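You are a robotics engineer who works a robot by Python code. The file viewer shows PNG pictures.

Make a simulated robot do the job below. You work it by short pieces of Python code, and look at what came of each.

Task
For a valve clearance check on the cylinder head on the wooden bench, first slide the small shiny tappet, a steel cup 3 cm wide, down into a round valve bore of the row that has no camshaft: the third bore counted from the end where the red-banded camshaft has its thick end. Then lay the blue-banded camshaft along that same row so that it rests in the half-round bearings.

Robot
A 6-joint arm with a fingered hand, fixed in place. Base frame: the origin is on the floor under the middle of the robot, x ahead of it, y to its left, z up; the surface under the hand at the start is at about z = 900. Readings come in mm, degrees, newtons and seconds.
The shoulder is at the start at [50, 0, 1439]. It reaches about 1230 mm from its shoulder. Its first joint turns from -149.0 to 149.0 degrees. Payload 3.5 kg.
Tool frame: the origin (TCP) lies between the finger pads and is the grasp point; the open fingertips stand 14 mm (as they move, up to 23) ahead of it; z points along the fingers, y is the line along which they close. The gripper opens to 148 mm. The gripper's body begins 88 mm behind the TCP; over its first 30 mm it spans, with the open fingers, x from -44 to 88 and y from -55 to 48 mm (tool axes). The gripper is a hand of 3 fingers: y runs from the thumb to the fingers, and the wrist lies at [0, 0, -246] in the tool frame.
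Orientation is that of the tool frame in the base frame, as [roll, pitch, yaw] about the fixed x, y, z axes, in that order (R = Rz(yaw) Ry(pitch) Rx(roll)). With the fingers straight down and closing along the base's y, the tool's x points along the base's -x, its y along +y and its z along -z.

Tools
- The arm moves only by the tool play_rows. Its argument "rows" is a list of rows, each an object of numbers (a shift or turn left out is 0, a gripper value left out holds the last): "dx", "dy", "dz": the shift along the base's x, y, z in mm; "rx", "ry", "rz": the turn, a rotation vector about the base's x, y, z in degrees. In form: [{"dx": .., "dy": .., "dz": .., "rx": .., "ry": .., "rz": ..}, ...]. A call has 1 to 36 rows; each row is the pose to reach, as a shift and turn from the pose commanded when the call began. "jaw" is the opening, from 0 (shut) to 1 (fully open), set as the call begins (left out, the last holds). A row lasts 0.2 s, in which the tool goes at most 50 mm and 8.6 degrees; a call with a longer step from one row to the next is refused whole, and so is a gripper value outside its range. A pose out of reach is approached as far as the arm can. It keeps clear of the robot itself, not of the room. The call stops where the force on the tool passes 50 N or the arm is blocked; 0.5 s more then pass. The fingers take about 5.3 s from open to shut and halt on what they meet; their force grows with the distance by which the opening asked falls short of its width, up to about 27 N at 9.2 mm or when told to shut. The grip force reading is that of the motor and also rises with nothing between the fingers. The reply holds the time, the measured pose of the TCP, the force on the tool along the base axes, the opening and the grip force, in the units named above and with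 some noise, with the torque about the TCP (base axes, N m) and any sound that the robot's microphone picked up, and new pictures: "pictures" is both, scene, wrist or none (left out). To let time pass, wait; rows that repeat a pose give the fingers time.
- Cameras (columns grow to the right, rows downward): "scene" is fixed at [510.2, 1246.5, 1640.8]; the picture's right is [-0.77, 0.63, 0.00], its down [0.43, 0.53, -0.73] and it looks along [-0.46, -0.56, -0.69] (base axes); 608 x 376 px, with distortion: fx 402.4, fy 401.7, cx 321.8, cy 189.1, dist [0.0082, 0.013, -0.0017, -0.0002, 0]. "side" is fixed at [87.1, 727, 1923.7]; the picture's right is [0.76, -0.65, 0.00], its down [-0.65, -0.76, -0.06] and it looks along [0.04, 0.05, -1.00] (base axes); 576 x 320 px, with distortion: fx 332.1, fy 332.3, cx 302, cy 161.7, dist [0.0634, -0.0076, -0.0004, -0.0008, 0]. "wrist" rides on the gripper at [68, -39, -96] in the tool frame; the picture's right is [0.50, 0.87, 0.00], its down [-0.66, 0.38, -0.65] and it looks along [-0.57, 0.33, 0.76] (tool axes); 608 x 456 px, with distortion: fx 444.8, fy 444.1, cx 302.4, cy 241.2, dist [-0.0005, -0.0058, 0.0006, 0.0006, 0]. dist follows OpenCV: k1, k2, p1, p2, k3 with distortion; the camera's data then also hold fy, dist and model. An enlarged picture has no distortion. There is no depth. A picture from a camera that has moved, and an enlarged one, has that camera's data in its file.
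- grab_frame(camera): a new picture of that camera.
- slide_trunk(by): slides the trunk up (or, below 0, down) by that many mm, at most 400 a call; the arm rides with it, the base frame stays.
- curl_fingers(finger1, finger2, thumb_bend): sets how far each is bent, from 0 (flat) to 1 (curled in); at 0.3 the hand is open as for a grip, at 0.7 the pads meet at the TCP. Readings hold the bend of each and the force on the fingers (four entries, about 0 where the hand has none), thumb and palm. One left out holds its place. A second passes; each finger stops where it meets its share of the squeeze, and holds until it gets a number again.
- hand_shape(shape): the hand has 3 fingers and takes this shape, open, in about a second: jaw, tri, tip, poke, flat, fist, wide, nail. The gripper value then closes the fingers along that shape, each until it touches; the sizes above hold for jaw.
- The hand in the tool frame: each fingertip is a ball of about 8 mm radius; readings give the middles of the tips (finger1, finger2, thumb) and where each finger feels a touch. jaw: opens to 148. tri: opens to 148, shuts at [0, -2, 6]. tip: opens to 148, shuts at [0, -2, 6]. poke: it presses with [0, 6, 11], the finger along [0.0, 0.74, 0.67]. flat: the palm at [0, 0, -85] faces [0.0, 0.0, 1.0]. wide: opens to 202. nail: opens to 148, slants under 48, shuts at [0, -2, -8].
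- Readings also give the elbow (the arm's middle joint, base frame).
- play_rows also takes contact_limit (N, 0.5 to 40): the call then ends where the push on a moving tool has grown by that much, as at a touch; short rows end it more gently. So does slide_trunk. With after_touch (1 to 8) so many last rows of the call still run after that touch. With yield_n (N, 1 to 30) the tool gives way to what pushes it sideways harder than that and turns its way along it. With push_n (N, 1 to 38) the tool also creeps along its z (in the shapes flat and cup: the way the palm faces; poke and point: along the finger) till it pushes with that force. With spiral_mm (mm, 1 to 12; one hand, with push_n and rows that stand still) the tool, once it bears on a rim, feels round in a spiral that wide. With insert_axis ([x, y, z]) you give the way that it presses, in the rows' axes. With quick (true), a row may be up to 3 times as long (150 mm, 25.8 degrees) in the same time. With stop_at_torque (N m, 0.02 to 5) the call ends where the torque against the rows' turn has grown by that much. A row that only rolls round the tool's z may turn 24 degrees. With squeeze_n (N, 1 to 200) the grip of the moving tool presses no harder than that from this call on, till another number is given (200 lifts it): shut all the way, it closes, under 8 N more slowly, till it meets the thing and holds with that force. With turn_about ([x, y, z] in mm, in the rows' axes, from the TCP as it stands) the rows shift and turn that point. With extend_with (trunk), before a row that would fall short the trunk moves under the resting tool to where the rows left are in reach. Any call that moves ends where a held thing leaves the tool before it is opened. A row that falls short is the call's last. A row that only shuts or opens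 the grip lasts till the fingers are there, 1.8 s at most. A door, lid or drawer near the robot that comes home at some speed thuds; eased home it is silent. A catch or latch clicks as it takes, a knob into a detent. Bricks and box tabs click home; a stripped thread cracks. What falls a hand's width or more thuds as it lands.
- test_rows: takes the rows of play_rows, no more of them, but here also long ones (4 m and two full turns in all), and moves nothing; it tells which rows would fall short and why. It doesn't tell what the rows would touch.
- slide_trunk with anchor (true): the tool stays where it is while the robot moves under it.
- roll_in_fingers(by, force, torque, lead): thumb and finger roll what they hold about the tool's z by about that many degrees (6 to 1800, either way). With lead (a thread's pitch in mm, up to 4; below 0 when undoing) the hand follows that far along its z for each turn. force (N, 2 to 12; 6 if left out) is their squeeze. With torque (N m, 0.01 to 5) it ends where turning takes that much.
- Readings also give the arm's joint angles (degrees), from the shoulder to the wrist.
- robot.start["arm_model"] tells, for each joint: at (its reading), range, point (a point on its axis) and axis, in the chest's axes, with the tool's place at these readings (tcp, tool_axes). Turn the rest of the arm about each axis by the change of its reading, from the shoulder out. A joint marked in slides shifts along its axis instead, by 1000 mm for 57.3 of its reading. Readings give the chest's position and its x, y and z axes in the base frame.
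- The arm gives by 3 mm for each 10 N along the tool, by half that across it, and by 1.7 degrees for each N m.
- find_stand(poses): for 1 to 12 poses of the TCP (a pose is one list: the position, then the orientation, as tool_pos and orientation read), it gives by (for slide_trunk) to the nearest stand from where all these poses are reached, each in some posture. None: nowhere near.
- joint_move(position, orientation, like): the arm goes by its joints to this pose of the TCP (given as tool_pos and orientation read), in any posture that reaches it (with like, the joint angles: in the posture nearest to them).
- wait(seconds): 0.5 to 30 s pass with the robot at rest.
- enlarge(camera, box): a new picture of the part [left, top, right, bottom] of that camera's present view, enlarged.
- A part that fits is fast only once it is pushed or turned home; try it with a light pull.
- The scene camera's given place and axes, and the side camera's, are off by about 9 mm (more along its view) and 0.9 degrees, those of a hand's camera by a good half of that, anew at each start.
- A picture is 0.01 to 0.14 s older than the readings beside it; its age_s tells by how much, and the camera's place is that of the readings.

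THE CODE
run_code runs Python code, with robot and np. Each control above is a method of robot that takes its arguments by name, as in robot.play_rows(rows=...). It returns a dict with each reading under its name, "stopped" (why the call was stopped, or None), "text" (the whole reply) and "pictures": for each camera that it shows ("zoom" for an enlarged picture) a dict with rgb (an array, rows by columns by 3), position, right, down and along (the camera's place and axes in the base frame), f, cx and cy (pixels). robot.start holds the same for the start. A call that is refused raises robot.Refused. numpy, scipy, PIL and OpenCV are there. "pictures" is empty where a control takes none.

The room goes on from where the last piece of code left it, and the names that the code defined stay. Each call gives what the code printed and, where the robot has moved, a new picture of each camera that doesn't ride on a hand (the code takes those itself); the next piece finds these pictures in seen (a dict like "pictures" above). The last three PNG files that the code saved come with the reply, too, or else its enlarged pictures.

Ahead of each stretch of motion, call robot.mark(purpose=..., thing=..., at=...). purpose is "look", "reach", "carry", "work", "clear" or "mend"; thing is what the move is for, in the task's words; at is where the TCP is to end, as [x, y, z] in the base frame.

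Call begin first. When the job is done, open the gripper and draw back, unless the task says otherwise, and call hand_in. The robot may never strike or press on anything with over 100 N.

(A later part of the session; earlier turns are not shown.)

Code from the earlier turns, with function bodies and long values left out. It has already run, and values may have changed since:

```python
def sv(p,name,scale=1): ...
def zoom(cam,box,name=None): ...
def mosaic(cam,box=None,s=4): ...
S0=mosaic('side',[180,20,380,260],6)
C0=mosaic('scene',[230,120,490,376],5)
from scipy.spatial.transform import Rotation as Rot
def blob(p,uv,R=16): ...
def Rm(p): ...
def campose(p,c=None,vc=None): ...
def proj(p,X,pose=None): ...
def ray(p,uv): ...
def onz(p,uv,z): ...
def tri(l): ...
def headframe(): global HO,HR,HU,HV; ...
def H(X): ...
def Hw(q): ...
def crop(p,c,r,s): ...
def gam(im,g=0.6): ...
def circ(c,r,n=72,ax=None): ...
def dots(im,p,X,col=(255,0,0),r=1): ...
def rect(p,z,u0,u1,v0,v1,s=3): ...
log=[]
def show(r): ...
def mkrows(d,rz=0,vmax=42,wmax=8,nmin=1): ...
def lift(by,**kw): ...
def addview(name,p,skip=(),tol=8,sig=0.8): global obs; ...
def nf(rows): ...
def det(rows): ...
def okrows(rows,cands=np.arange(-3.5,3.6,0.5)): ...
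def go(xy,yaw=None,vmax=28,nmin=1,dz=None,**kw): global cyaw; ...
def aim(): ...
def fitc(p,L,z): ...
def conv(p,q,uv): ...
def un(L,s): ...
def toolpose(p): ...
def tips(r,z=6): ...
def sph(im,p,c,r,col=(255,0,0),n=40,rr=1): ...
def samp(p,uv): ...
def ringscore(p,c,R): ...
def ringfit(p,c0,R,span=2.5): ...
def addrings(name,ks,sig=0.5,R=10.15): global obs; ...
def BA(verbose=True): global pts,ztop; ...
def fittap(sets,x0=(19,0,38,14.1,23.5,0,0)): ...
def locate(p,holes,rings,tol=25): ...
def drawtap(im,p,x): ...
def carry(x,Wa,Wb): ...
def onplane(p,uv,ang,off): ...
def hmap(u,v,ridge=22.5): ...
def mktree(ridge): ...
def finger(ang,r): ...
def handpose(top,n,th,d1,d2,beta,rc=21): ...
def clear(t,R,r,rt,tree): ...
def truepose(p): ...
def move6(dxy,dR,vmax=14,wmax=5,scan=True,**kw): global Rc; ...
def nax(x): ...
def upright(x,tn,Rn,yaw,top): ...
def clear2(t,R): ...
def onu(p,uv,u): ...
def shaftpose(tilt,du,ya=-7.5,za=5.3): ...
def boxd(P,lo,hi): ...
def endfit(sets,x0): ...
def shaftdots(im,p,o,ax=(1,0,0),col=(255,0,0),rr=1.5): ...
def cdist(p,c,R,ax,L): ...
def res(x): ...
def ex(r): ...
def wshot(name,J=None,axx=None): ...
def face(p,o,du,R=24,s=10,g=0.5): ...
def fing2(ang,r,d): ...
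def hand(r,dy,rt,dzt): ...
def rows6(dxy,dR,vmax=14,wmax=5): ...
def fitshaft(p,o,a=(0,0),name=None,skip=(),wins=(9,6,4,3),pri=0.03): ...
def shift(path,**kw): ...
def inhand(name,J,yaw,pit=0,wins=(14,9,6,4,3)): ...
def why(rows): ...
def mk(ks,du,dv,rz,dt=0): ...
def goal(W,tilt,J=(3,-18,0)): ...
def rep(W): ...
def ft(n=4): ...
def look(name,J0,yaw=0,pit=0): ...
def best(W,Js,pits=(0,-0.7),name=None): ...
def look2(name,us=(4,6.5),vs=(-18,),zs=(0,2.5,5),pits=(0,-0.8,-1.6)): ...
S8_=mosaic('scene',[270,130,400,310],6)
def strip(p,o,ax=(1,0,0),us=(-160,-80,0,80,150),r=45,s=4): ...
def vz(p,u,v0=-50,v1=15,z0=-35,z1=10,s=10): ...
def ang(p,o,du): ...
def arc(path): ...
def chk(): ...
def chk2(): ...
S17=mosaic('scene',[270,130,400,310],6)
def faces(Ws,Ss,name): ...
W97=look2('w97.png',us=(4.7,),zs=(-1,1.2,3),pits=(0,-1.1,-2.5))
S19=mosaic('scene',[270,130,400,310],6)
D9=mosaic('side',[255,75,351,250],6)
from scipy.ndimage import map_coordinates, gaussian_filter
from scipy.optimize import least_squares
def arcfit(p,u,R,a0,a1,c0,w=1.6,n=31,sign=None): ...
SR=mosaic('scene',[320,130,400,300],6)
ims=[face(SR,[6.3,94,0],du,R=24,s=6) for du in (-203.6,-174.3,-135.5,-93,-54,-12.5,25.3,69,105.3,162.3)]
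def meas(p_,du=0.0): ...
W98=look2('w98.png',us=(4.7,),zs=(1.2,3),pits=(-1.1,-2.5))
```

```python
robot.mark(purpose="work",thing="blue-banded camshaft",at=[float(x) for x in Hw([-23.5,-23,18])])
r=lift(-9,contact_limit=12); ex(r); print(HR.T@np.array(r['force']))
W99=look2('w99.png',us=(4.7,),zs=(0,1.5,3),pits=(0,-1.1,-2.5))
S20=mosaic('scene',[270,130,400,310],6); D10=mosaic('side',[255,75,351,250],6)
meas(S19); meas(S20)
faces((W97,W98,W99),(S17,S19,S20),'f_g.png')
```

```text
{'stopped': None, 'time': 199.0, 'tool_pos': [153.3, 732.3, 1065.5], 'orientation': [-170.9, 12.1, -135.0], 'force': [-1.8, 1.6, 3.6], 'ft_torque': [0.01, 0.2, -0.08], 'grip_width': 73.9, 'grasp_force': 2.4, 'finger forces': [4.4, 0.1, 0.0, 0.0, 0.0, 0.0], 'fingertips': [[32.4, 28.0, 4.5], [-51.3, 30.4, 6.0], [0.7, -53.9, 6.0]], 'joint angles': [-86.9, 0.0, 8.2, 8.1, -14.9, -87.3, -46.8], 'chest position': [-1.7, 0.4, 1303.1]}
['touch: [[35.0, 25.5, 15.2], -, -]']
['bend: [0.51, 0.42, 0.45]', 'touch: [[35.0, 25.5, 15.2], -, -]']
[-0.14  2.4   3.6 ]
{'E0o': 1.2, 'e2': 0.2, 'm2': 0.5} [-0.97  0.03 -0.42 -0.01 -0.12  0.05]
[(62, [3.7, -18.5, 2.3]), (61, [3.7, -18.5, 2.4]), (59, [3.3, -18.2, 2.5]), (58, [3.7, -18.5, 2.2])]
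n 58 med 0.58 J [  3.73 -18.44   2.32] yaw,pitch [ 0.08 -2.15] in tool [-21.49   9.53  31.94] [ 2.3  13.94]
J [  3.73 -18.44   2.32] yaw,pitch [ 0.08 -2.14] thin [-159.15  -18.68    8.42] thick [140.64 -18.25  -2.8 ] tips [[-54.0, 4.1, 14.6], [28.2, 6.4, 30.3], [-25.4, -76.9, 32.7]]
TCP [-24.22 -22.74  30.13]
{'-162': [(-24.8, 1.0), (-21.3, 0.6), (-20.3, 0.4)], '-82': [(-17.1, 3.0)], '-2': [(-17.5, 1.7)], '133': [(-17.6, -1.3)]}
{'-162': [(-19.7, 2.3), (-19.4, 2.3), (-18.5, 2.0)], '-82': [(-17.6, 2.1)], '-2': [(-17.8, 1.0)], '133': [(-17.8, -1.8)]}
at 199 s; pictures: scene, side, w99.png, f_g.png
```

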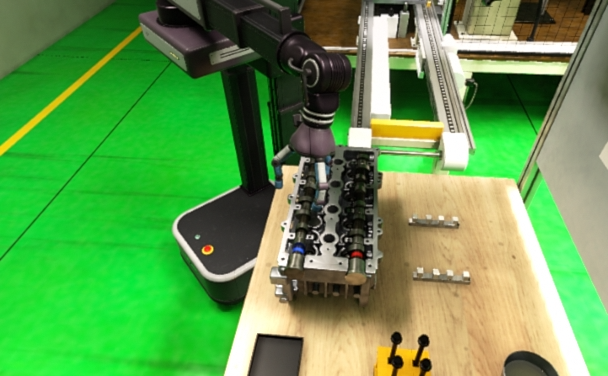

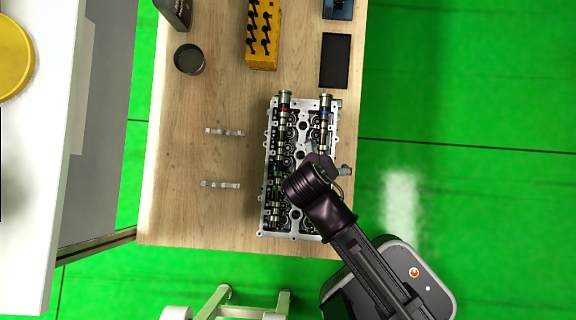

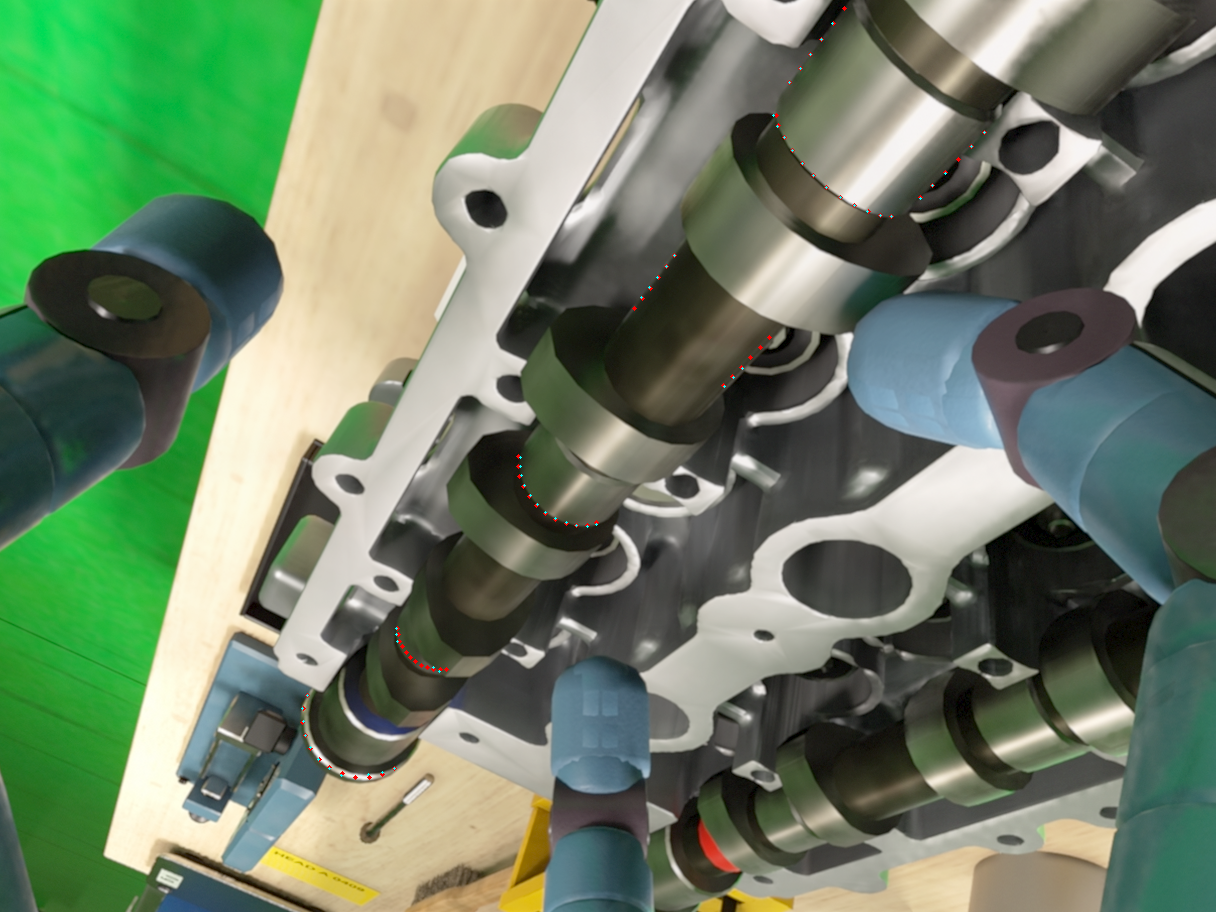

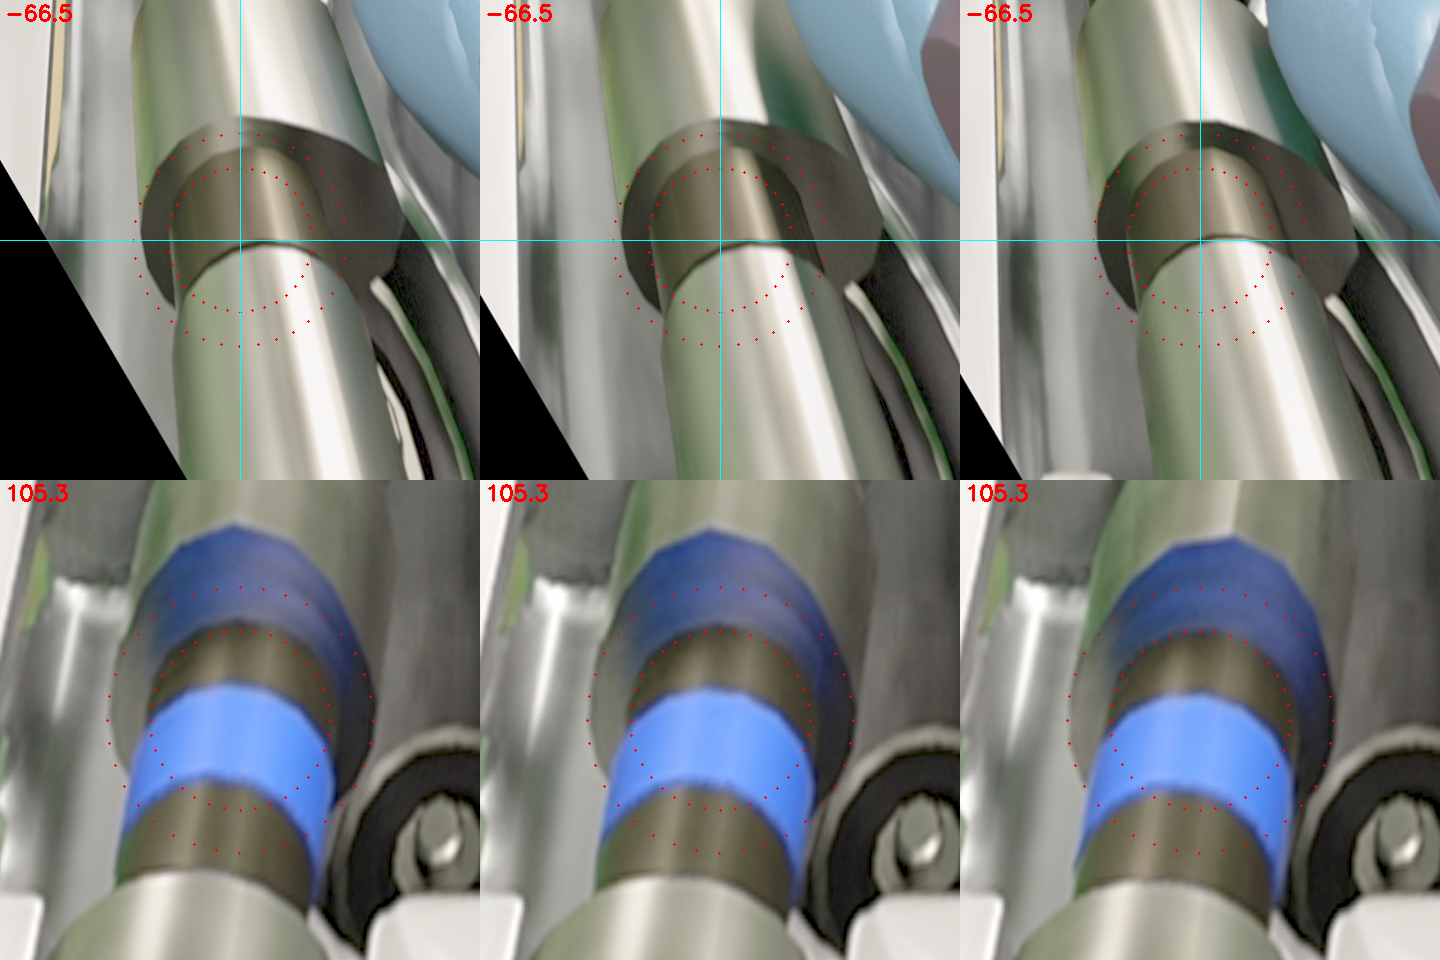

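```python
r=shift([(-0.5,-1.5),(-1,-3),(-1.5,-4)],contact_limit=6)
r=lift(-8,contact_limit=12); ex(r); print(HR.T@np.array(r['force']))
W100=look2('w100.png',us=(4.7,),zs=(0,1.5,3),pits=(0,-1.1,-2.5))
S21=mosaic('scene',[270,130,400,310],6); D11=mosaic('side',[255,75,351,250],6)
meas(S21)
faces((W98,W99,W100),(S19,S20,S21),'f_h.png')
```

```text
ok [-2.5 -2.  -1.5 -1.  -0.5  0.   0.5  1.   1.5  2.   2.5] dz 0.0 rows 3
{'stopped': None, 'time': 199.9, 'tool_pos': [153.7, 729.4, 1065.3], 'orientation': [-170.8, 12.1, -135.1], 'force': [-3.5, 2.7, 5.3], 'ft_torque': [0.03, 0.26, -0.12], 'grip_width': 75.7, 'grasp_force': 3.7, 'finger forces': [6.5, 0.0, 0.0, 0.0, 0.0, 0.1], 'fingertips': [[33.4, 30.1, 5.5], [-51.3, 30.4, 6.0], [0.7, -53.9, 6.0]], 'joint angles': [-86.7, 0.0, 8.1, 8.1, -14.8, -87.2, -46.9], 'chest position': [-1.9, 0.3, 1303.1]}
['touch: [[35.1, 27.2, 14.3], -, -]', "joints allow a turn about the tool's z of: [220.0, -120.0]"]
['bend: [0.51, 0.42, 0.45]', 'touch: [[35.1, 27.2, 14.3], -, -]']
{'stopped': None, 'time': 200.9, 'tool_pos': [154.2, 729.7, 1059.1], 'orientation': [-170.9, 12.1, -135.1], 'force': [-2.6, 3.0, 3.6], 'ft_torque': [0.09, 0.22, -0.16], 'grip_width': 77.4, 'grasp_force': 3.0, 'finger forces': [5.9, 0.0, 0.1, 0.1, 0.0, 0.1], 'fingertips': [[33.0, 32.9, 4.7], [-51.3, 30.4, 6.0], [0.7, -53.9, 6.0]], 'joint angles': [-86.7, 0.0, 8.1, 8.1, -14.7, -87.1, -46.9], 'chest position': [-0.8, 0.6, 1295.4]}
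['touch: [[34.8, 27.5, 12.2], -, -]']
['bend: [0.5, 0.42, 0.45]', 'touch: [[34.8, 27.5, 12.2], -, -]']
[0.28 3.96 3.6 ]
{'E0o': 0.6, 'e2': 0.8, 'm2': 0.4} [-1.48  1.44  0.43 -0.04 -0.1   0.02]
[(65, [3.0, -18.3, 2.6]), (65, [3.0, -18.3, 2.6]), (64, [3.1, -18.3, 2.5]), (64, [3.1, -18.3, 2.6])]
n 64 med 0.48 J [  3.05 -18.31   2.62] yaw,pitch [ 0.29 -2.66] in tool [-22.63  11.26  24.13] [ 2.73 14.37]
J [  3.05 -18.31   2.62] yaw,pitch [ 0.29 -2.65] thin [-159.78  -19.13   10.16] thick [139.9  -17.62  -3.73] tips [[-54.6, 6.3, 6.4], [28.0, 3.4, 23.2], [-25.8, -79.7, 25.2]]
TCP [-24.48 -25.57  22.88]
code168:14: RuntimeWarning: invalid value encountered in divide
  pts=np.array(pts); ws=np.array(ws); ws=np.sqrt(ws/ws.max())
Traceback (most recent call last):
  File "code172", line 5, in <module>
    meas(S21)
    ~~~~^^^^^
  File "code170", line 4, in meas
    o[nm]=sorted({tuple(np.round(arcfit(p_,4.8+du+u_,R_,-50,a1,(-17.8,z0),sign=sg)[0],1).tolist()) for z0 in zs})
                                 ~~~~~~^^^^^^^^^^^^^^^^^^^^^^^^^^^^^^^^^^^^^^^^^^^
  File "code168", line 15, in arcfit
    s=least_squares(lambda x:(np.linalg.norm(pts-x,axis=1)-R)*ws,c,loss='soft_l1',f_scale=0.15); c=s.x
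ValueError: Residuals are not finite in the initial point.
at 201 s; pictures: scene, side, w100.png
```

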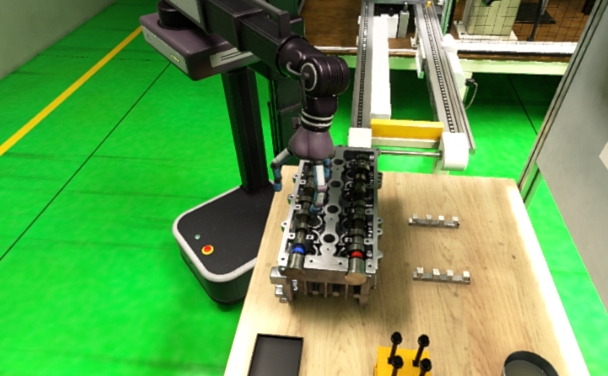

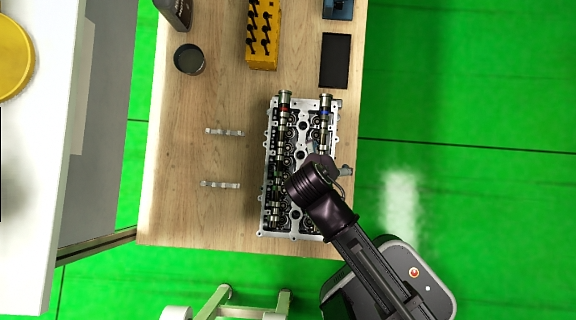

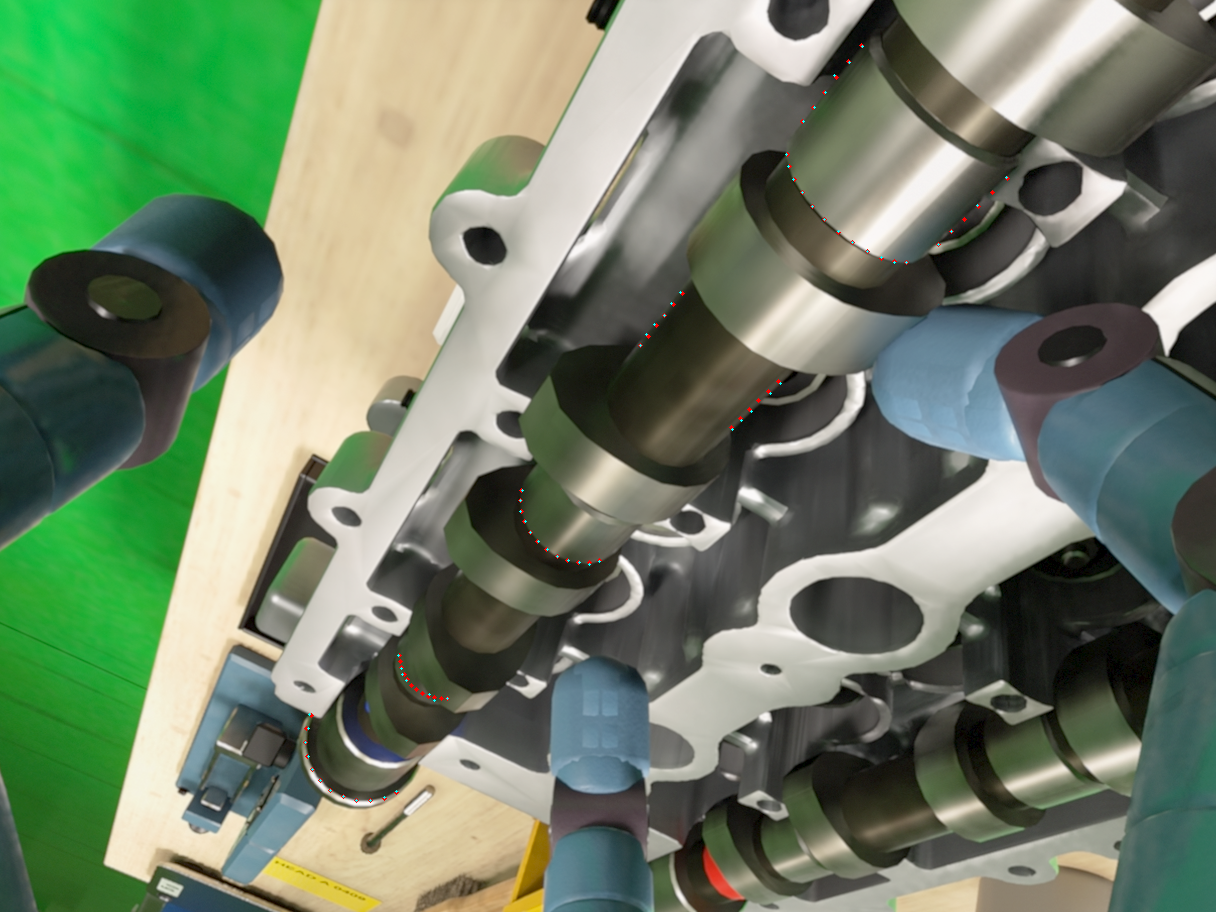

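```python
def meas(p_,du=0.0,far=False):
    o={}
    for nm,u_,R_,a1,sg,zs in (('-162',-167.1,10.45,50,-1,(0,2,4)),('-82',-87.1,10.45,50,-1,(-1,1,3,5)),('-2',-7.1,10.45,30,-1,(-1,1,3)),('133',128.5,15,60,None,(-1.5,1))):
        if nm=='-162' and not far: continue
        s_=set()
        for z0 in zs:
            try: s_.add(tuple(np.round(arcfit(p_,4.8+du+u_,R_,-50,a1,(-17.8,z0),sign=sg)[0],1).tolist()))
            except Exception: pass
        o[nm]=sorted(s_)
    print(o)
def axial(D):
    # place of the blue band along the row, from the overhead camera
    uu=np.arange(105,135,0.05); out=[]
    for v_ in np.arange(-21,-14,0.5):
        uv=proj(D,Hw(np.stack([uu,np.full_like(uu,v_),np.full_like(uu,9.2)],-1)))
        c=np.stack([map_coordinates(D['rgb'][...,k].astype(float),[uv[:,1],uv[:,0]],order=1) for k in range(3)],-1)
        b=np.clip(c[:,2]-c[:,0],0,None); b=(b>0.5*b.max())*1.0; out.append((uu*b).sum()/b.sum())
    return round(float(np.mean(out)),2)
print([(k,axial(globals()[k])) for k in ('D5','D7','D8','D9','D10','D11')])
meas(S20); meas(S21)
faces((W98,W99,W100),(S19,S20,S21),'f_h.png')
```

```text
[('D5', 118.2), ('D7', 118.76), ('D8', 118.79), ('D9', 118.72), ('D10', 118.92), ('D11', 118.97)]
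{'-82': [(-17.6, 2.1)], '-2': [(-17.8, 1.0)], '133': [(-17.8, -1.8)]}
{'-82': [(-17.6, 2.0), (-17.5, 2.0)], '-2': [(-17.8, 0.8)], '133': [(-18.2, -2.3), (-16.8, -0.1)]}
at 201 s; pictures: f_h.png
```

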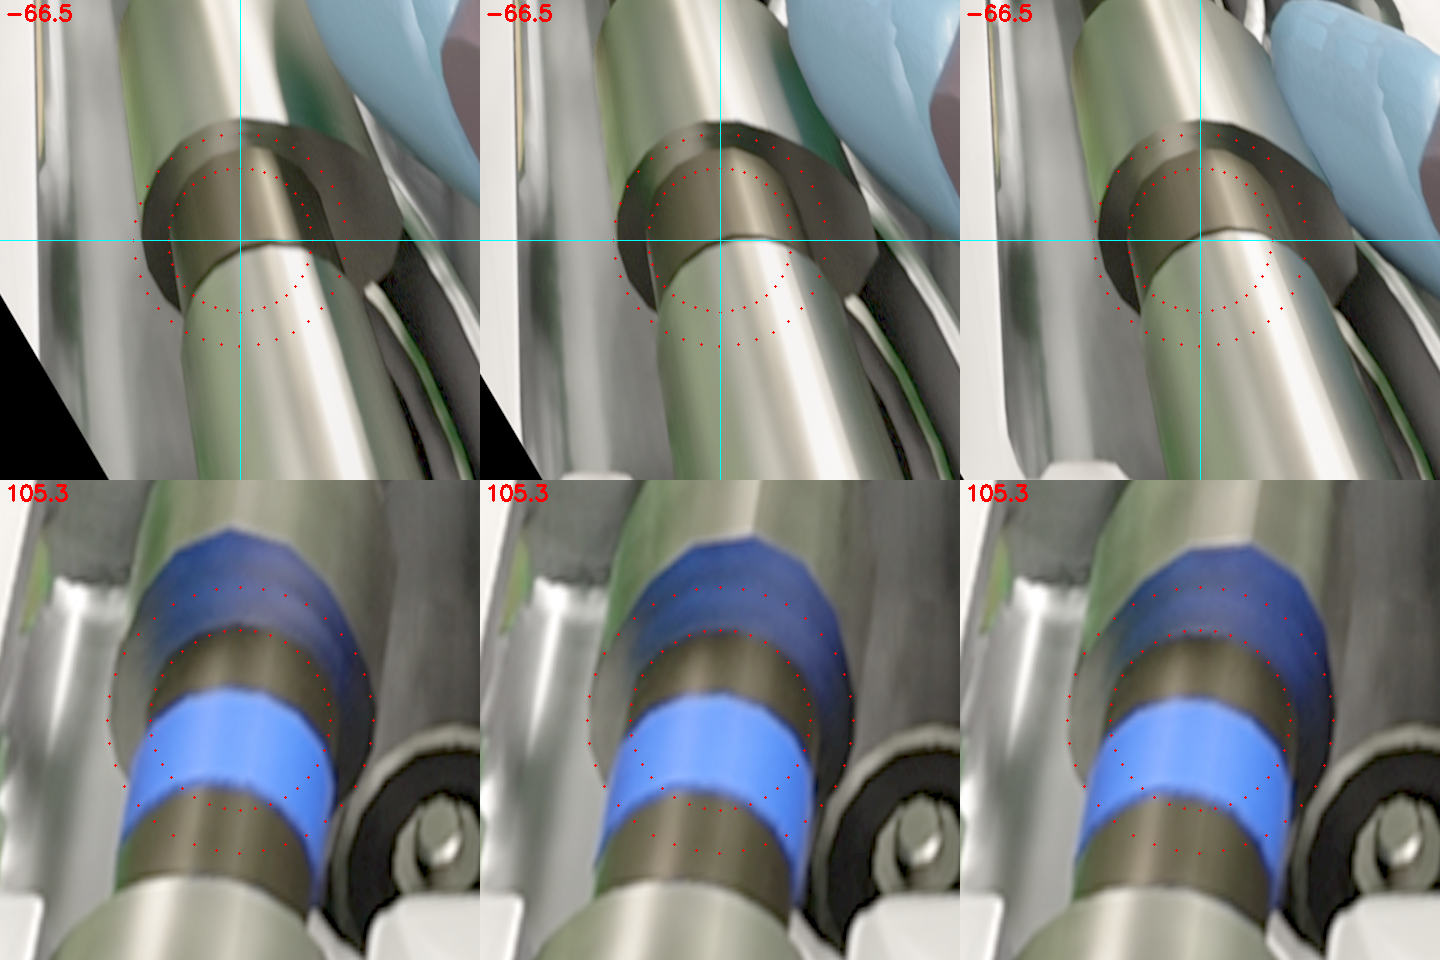

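```python
def step(name):
    W=mosaic('wrist',None,2)
    try: locate(W,['E0o','E1i','E2i','E3i','e2','m2','m3'],[4])
    except Exception: W['vc']=W100['vc'].copy()
    t,R=truepose(W); print('TCP',t.round(1),'tips',[(t+R@np.array(q)).round(1).tolist() for q in log[-1]['fingertips']],'F',(HR.T@np.array(log[-1]['force'])).round(1))
    S=mosaic('scene',[270,130,400,310],6); D=mosaic('side',[255,75,351,250],6)
    du=axial(D)-118.2; print('J',round(4.8+du,2)); meas(S,du)
    HW.append(W); HS.append(S); HD.append(D); faces(HW[-3:],HS[-3:],name)
HW=[W99,W100]; HS=[S20,S21]; HD=[D10,D11]
r=shift([(-0.3,-1.5),(-0.7,-3.5),(-1,-5.5)],contact_limit=8)
step('f_i.png')
```

```text
ok [-2.5 -2.  -1.5 -1.  -0.5  0.   0.5  1.   1.5  2. ] dz -0.25 rows 3
{'stopped': None, 'time': 201.9, 'tool_pos': [156.0, 725.3, 1058.1], 'orientation': [-171.2, 12.1, -135.3], 'force': [-5.3, 5.3, 5.4], 'ft_torque': [0.12, 0.34, -0.21], 'grip_width': 79.4, 'grasp_force': 4.6, 'finger forces': [9.1, 0.0, 0.0, 0.1, 0.0, 0.1], 'fingertips': [[32.3, 35.1, 3.8], [-51.3, 30.4, 6.0], [0.7, -53.9, 6.0]], 'joint angles': [-86.5, 0.0, 8.0, 7.9, -14.5, -87.0, -46.9], 'chest position': [-0.1, 0.9, 1294.7]}
['touch: [[32.7, 30.8, 11.0], -, -]', "joints allow a turn about the tool's z of: [220.0, -120.0]"]
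['bend: [0.5, 0.42, 0.45]', 'touch: [[32.7, 30.8, 11.0], -, -]']
{'E0o': 0.4, 'E3i': 0.6, 'e2': 0.3, 'm2': 0.5} [-0.44  0.44 -0.22  0.01 -0.06  0.04]
TCP [-26.3 -28.6  21.6] tips [[-55.8, 5.7, 5.9], [26.2, 0.2, 22.0], [-27.8, -82.8, 23.7]] F [0.  7.5 5.4]
J 5.54
{'-82': [(-17.3, 2.8), (-17.2, 2.8), (-15.8, 0.0)], '-2': [(-17.7, 1.5)], '133': [(-18.3, -1.3), (-18.2, -1.3)]}
at 202 s; pictures: scene, side, f_i.png
```

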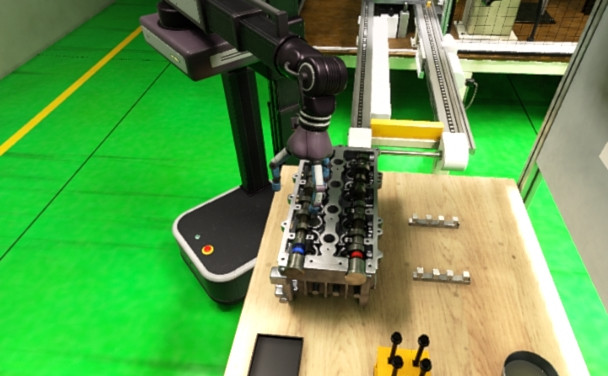

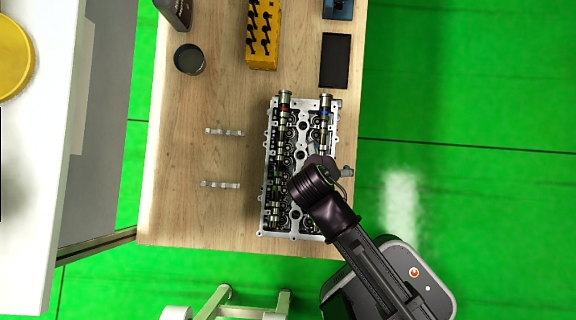

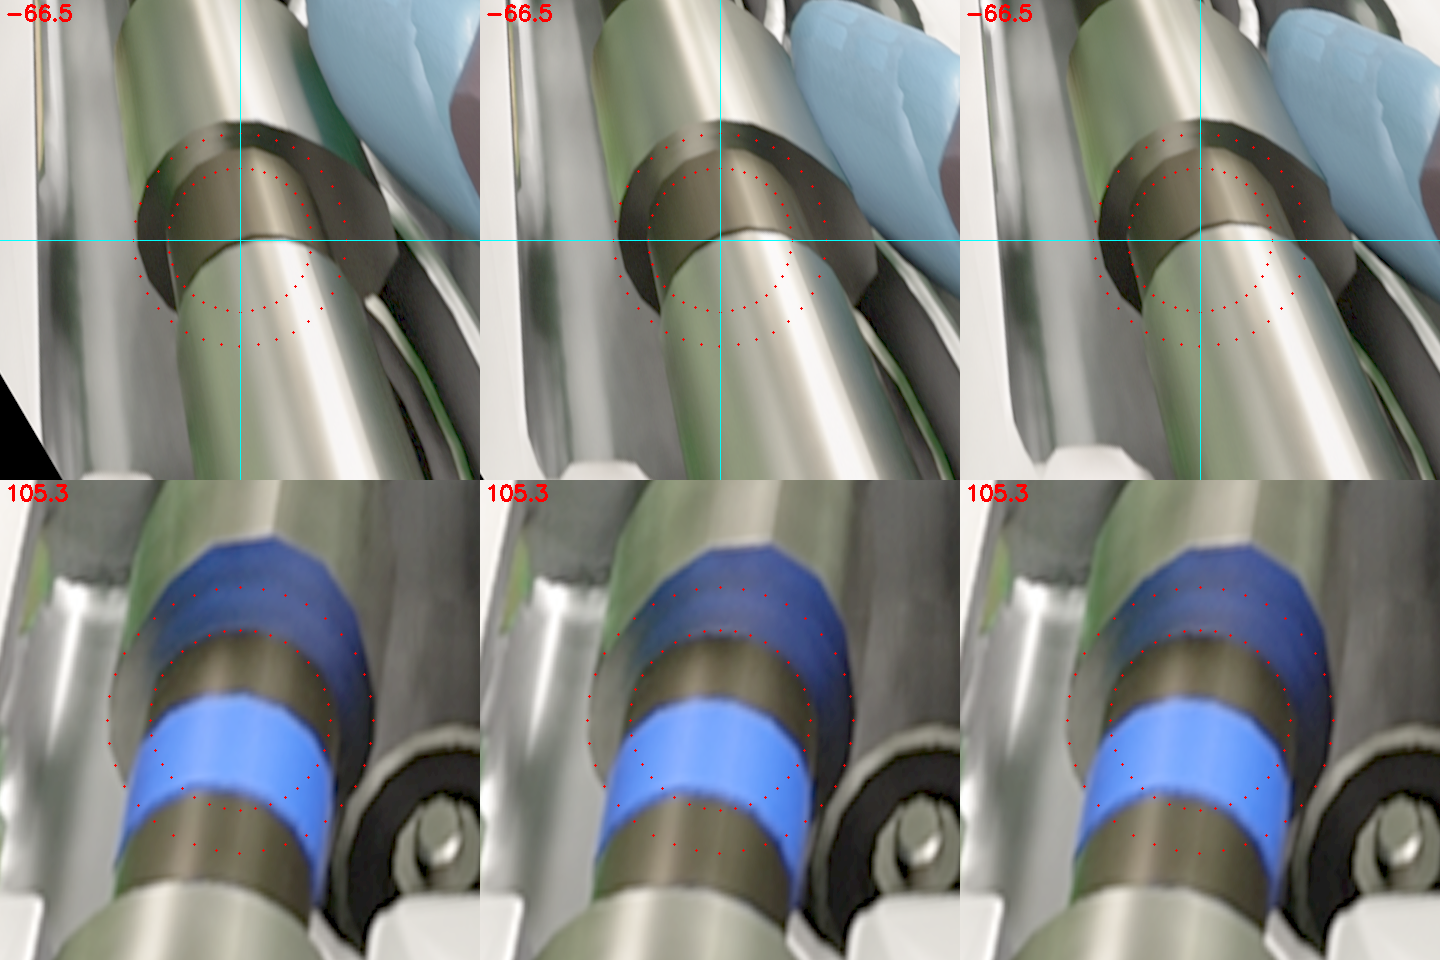

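```python
for i in (80,81,82,83,84,85): print(i,(HR.T@np.array(log[i]['ft_torque'])).round(3),(HR.T@np.array(log[i]['force'])).round(1))
E=mosaic('scene',[270,235,385,310],6)
c0=crop(C0,proj(C0,Hw([150,-10,-20])),130,3)
sv(gam(E['rgb'],0.6),'l_a.png',2)
sv(gam(c0['rgb'],0.6),'l_b.png')
L=[]
pt=Hw([150,-18,-15])
for k,v in list(globals().items()):
    if isinstance(v,dict) and 'rgb' in v and 'position' in v and v.get('cam')=='wrist':
        uv=np.ravel(proj(v,pt)); h_,w_=v['rgb'].shape[:2]
        dep=(pt-np.array(v['position']))@np.array(v['along'])
        if dep>0 and 0<uv[0]<w_ and 0<uv[1]<h_: L.append((k,np.round(H(np.array(v['position']))).astype(int).tolist()))
print(L)
```

```text
80 [-0.09  0.16 -0.01] [  0.    0.4 -10.8]
81 [-0.1   0.13  0.  ] [-0.4  0.5 -9.3]
82 [-0.1   0.14 -0.01] [ -0.4   0.6 -10.1]
83 [-0.09  0.15  0.  ] [ 0.9  0.1 -9.5]
84 [-0.12  0.13  0.02] [-0.3  0.8 -9.4]
85 [-0.1   0.16 -0.01] [ 0.8  0.2 -9.8]
[('W0', [-371, 90, 252]), ('W1', [-235, 81, 252]), ('W2', [-15, 64, 251]), ('W12', [38, 118, 126]), ('W13', [38, 119, 122]), ('W14', [39, 119, 124]), ('W67', [-88, -18, 179]), ('W68', [-88, -18, 128]), ('W69', [-88, -15, 128]), ('W70', [-88, -15, 113]), ('W71', [-89, -17, 111]), ('W72', [-89, -16, 107]), ('W73', [-87, -16, 105]), ('W74', [-90, -10, 105]), ('W75', [-90, -7, 111]), ('W76', [-89, -1, 112]), ('W77', [-88, -2, 157]), ('W78', [-67, -3, 121]), ('W79', [-74, -4, 120]), ('W80', [-76, -3, 118]), ('W81', [-71, -2, 139]), ('W82', [70, -9, 140]), ('W83', [71, -17, 140]), ('W84', [69, -24, 142]), ('W85', [67, -27, 179]), ('W86', [-43, -47, 140]), ('W87', [-44, -46, 113]), ('W88', [-42, -50, 112]), ('W89', [-42, -52, 109]), ('W90', [-43, -53, 135]), ('W91', [-108, -38, 133]), ('W92', [-107, -37, 93]), ('W93', [-109, -44, 92]), ('W94', [-109,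 -44, 99]), ('W95', [-108, -48, 105]), ('W96', [-108, -48, 110]), ('W97', [-108, -36, 113]), ('W98', [-112, -45, 121]), ('W99', [-112, -45, 112]), ('W100', [-114, -48, 104])]
at 202 s; pictures: l_a.png, l_b.png
```

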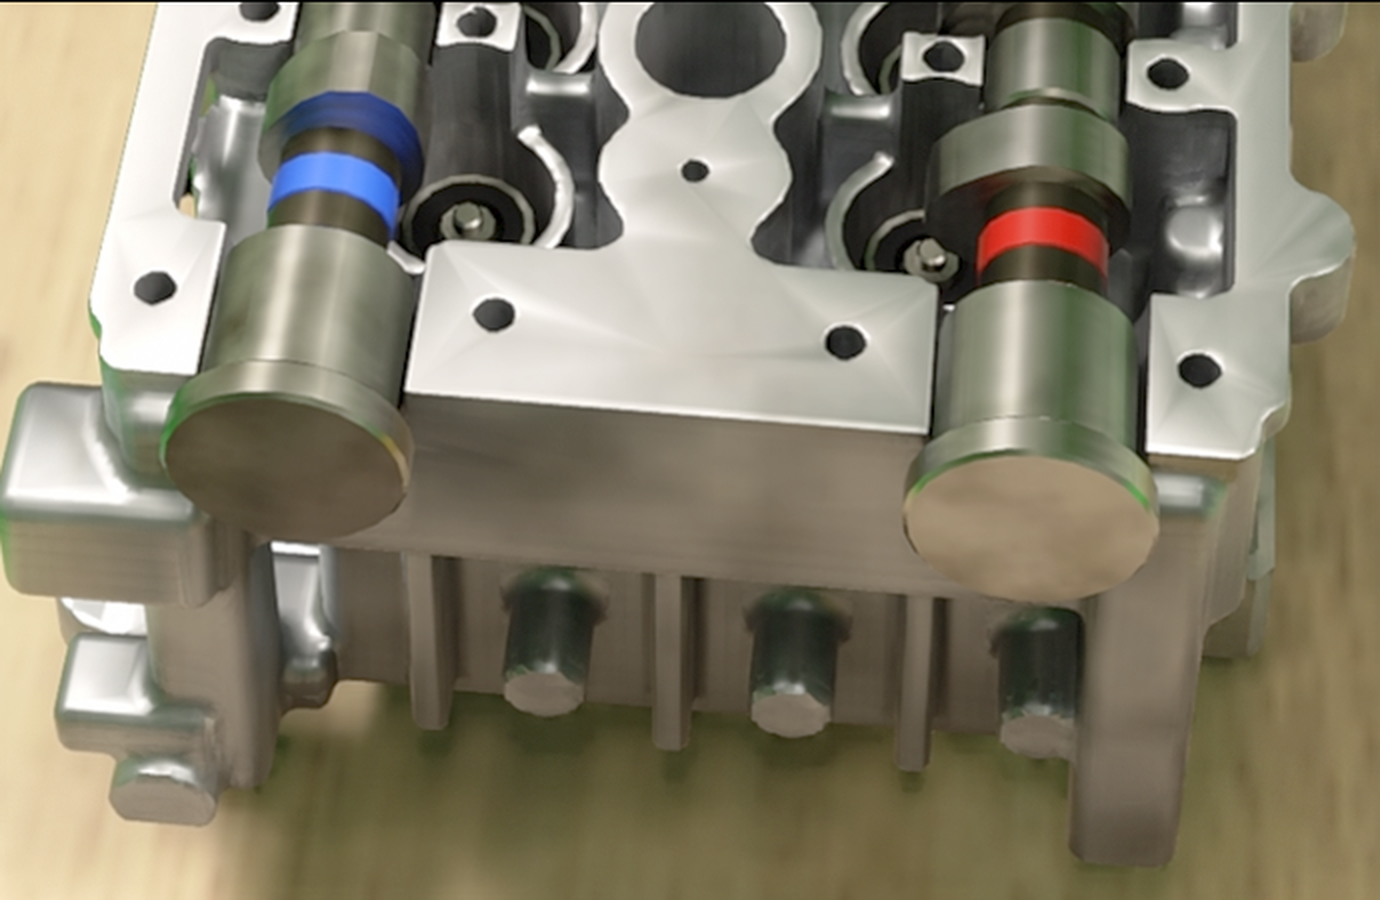

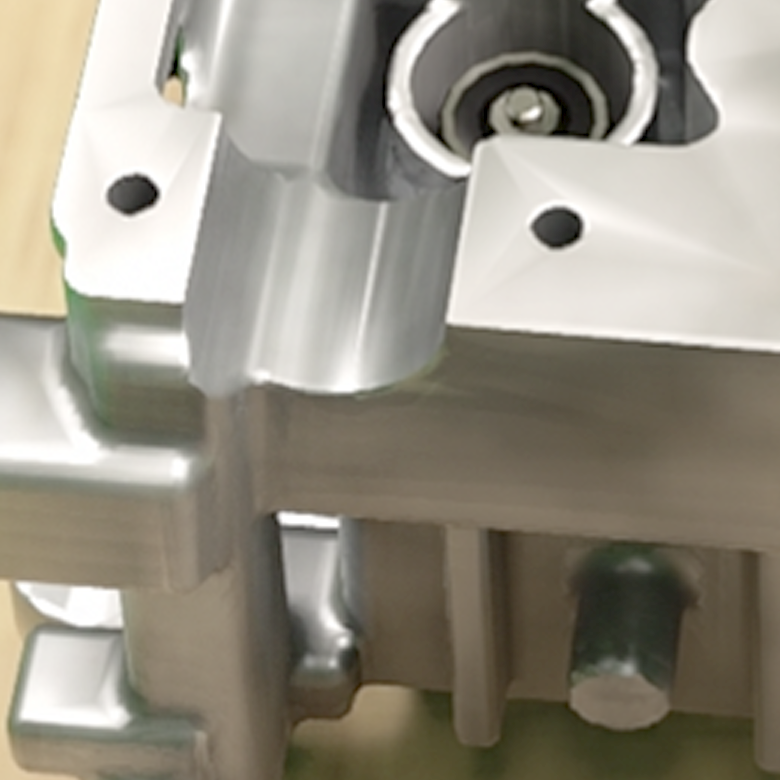

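```python
Rg2=Rot.from_euler('y',-12,degrees=True).as_matrix()@shaftpose(24,0)[1]
tipT=np.array([36,25.5,6.0])
tg2=np.array([103,8.5,15.5])-Rg2@tipT
print(tg2,[(tg2+Rg2@np.array(q)).round(1) for q in log[-1]['fingertips']])
robot.mark(purpose="reach",thing="blue-banded camshaft",at=[float(x) for x in Hw(tg2)])
r=shift([(0.3,3),(1,8),(1.8,13),(2.3,17),(2.5,19)],contact_limit=12)
r=lift(10,contact_limit=6); ex(r)
step('f_j.png')
```

```text
[134.92 -12.35  38.49] [array([107. ,  18.2,  14.4]), array([188.8,  13. ,  31.7]), array([130.8, -64. ,  54.4])]
ok [-1.5 -1.  -0.5  0.   0.5  1.   1.5  2.   2.5] dz 0.5 rows 5
{'stopped': None, 'time': 203.4, 'tool_pos': [147.8, 738.2, 1057.9], 'orientation': [-170.5, 12.2, -134.8], 'force': [0.8, -0.5, 0.1], 'ft_torque': [-0.04, 0.02, -0.06], 'grip_width': 72.6, 'grasp_force': 0.0, 'finger forces': [0.1, 0.0, 0.0, 0.0, 0.1, 0.1], 'fingertips': [[35.3, 25.7, 5.9], [-51.3, 30.4, 6.0], [0.7, -53.9, 6.0]], 'joint angles': [-87.4, 0.0, 8.4, 8.3, -15.2, -87.4, -46.4], 'chest position': [0.4, 0.9, 1294.7]}
["joints allow a turn about the tool's z of: [210.0, -120.0]"]
['bend: [0.51, 0.42, 0.45]']
{'stopped': None, 'time': 204.6, 'tool_pos': [146.3, 739.5, 1066.7], 'orientation': [-170.5, 12.3, -134.8], 'force': [-0.5, 0.2, -0.1], 'ft_torque': [-0.01, 0.02, 0.02], 'grip_width': 72.6, 'grasp_force': 0.0, 'finger forces': [0.1, 0.0, 0.0, 0.1, 0.0, 0.0], 'fingertips': [[35.3, 25.7, 5.9], [-51.3, 30.4, 6.0], [0.7, -53.9, 6.0]], 'joint angles': [-87.4, 0.0, 8.4, 8.3, -15.2, -87.4, -46.4], 'chest position': [0.6, -0.4, 1303.0]}
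['bend: [0.51, 0.42, 0.45]']
{'E0o': 0.6, 'E2i': 0.2, 'E3i': 0.7, 'e2': 0.5, 'm2': 0.5, 'ring4': 0.4} [-0.65 -0.33  0.03  0.   -0.03  0.02]
TCP [-23.  -14.1  31.1] tips [[-55.4, 10.2, 13.8], [29.4, 15.0, 31.3], [-24.2, -68.3, 33.8]] F [-0.2  0.5 -0.1]
J 5.58
{'-82': [(-17.4, 2.8), (-17.3, 2.8), (-16.3, 2.0)], '-2': [(-17.7, 1.6)], '133': [(-18.2, -1.3)]}
at 205 s; pictures: scene, side, f_j.png
```

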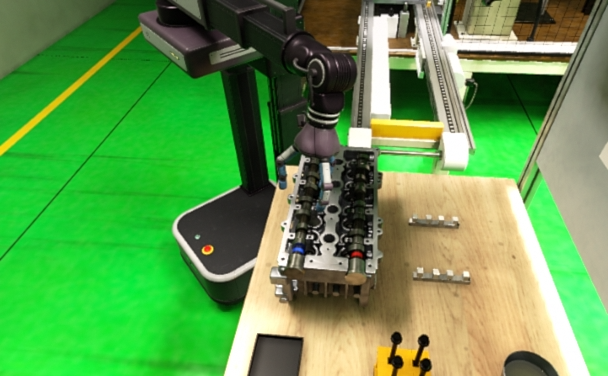

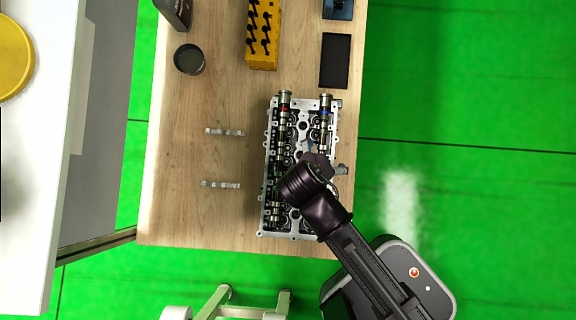

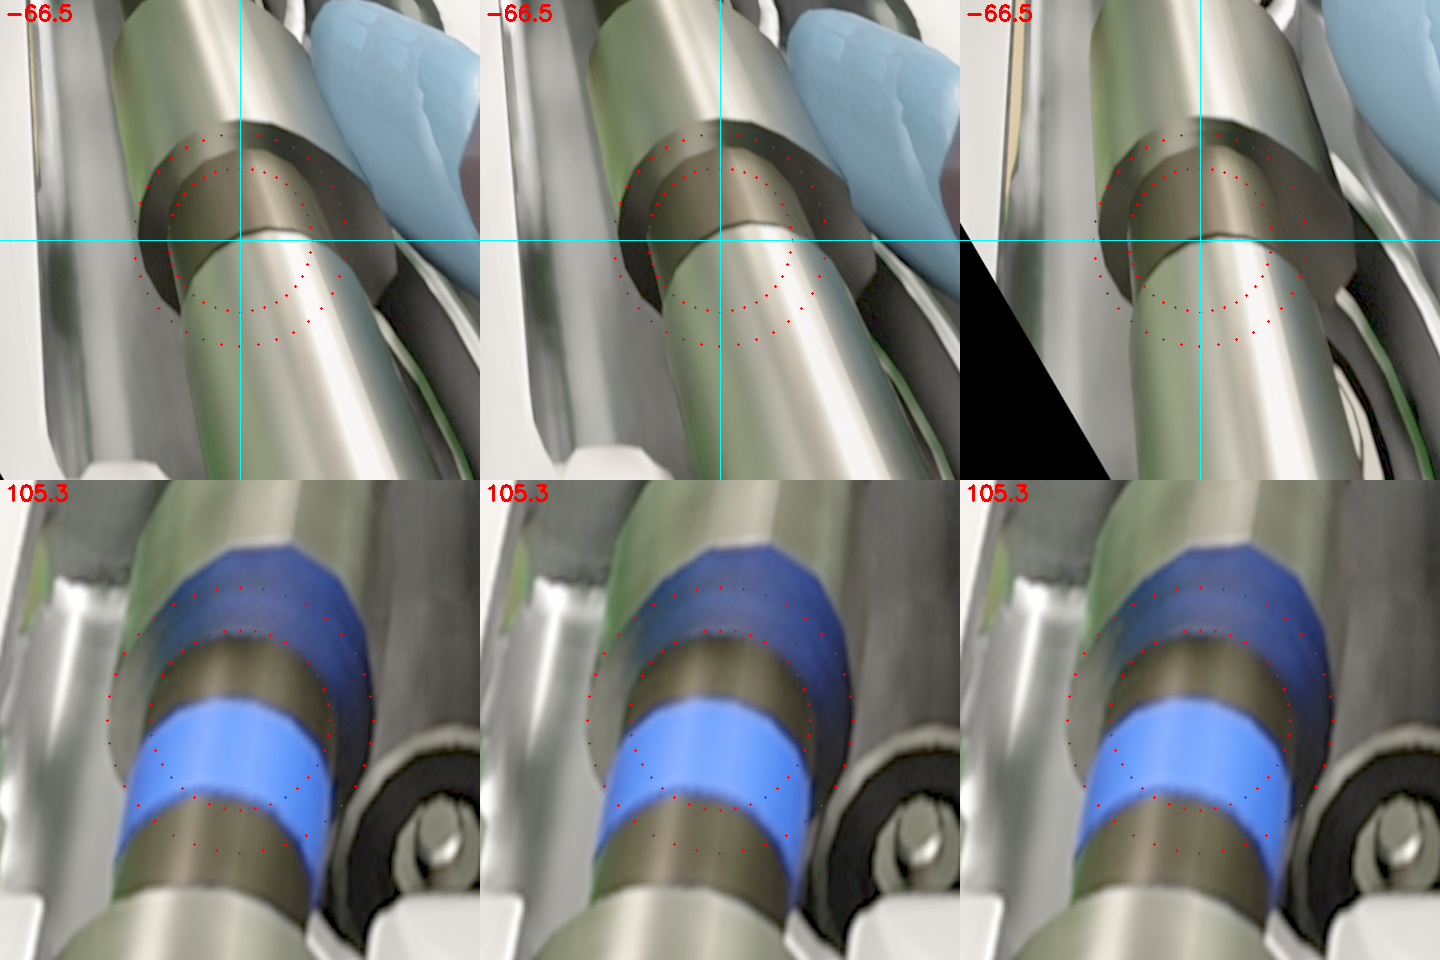

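```python
tn,Rn=truepose(HW[-1]); Rc=Rot.from_euler('xyz',log[-1]['orientation'],degrees=True)
tipT=np.array(log[-1]['fingertips'][0]); tg2=np.array([103,8.5,15.5])-Rg2@tipT
r=move6((HR@(tg2-tn))[:2],Rot.from_matrix(HR@Rg2@Rn.T@HR.T),vmax=26); ex(r)
W102=mosaic('wrist',None,2); sv(gam(W102['rgb'],0.7),'w102.png')
S23=mosaic('scene',[270,130,400,310],6); meas(S23,0.77,far=True)
sv(gam(S23['rgb'],0.7),'s23.png')
```

```text
ok [-1.5 -1.  -0.5  0.   0.5  1.   1.5  2. ] dz 0.25 rows 10
{'stopped': None, 'time': 207.0, 'tool_pos': [257.4, 850.0, 1084.9], 'orientation': [-156.0, 11.9, -134.7], 'force': [1.2, -0.3, -0.4], 'ft_torque': [0.03, -0.02, 0.01], 'grip_width': 72.6, 'grasp_force': 0.1, 'finger forces': [0.1, 0.1, 0.1, 0.0, 0.1, 0.0], 'fingertips': [[35.3, 25.7, 5.9], [-51.3, 30.4, 6.0], [0.7, -53.9, 6.0]], 'joint angles': [-83.3, 0.0, 13.0, 12.9, -26.1, -95.8, -50.7], 'chest position': [0.2, -0.5, 1304.8]}
["joints allow a turn about the tool's z of: [220.0, -120.0]"]
['bend: [0.51, 0.42, 0.45]']
{'-162': [(-20.1, 0.3), (-17.1, 4.2)], '-82': [(-19.4, -1.4), (-19.3, 7.0), (-17.2, 1.2), (-13.9, 3.6)], '-2': [(-28.9, 3.3), (-26.5, 1.2), (-23.9, -2.4)], '133': [(-18.2, -1.2), (-18.0, -1.2)]}
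at 207 s; pictures: scene, side, w102.png, s23.png
```

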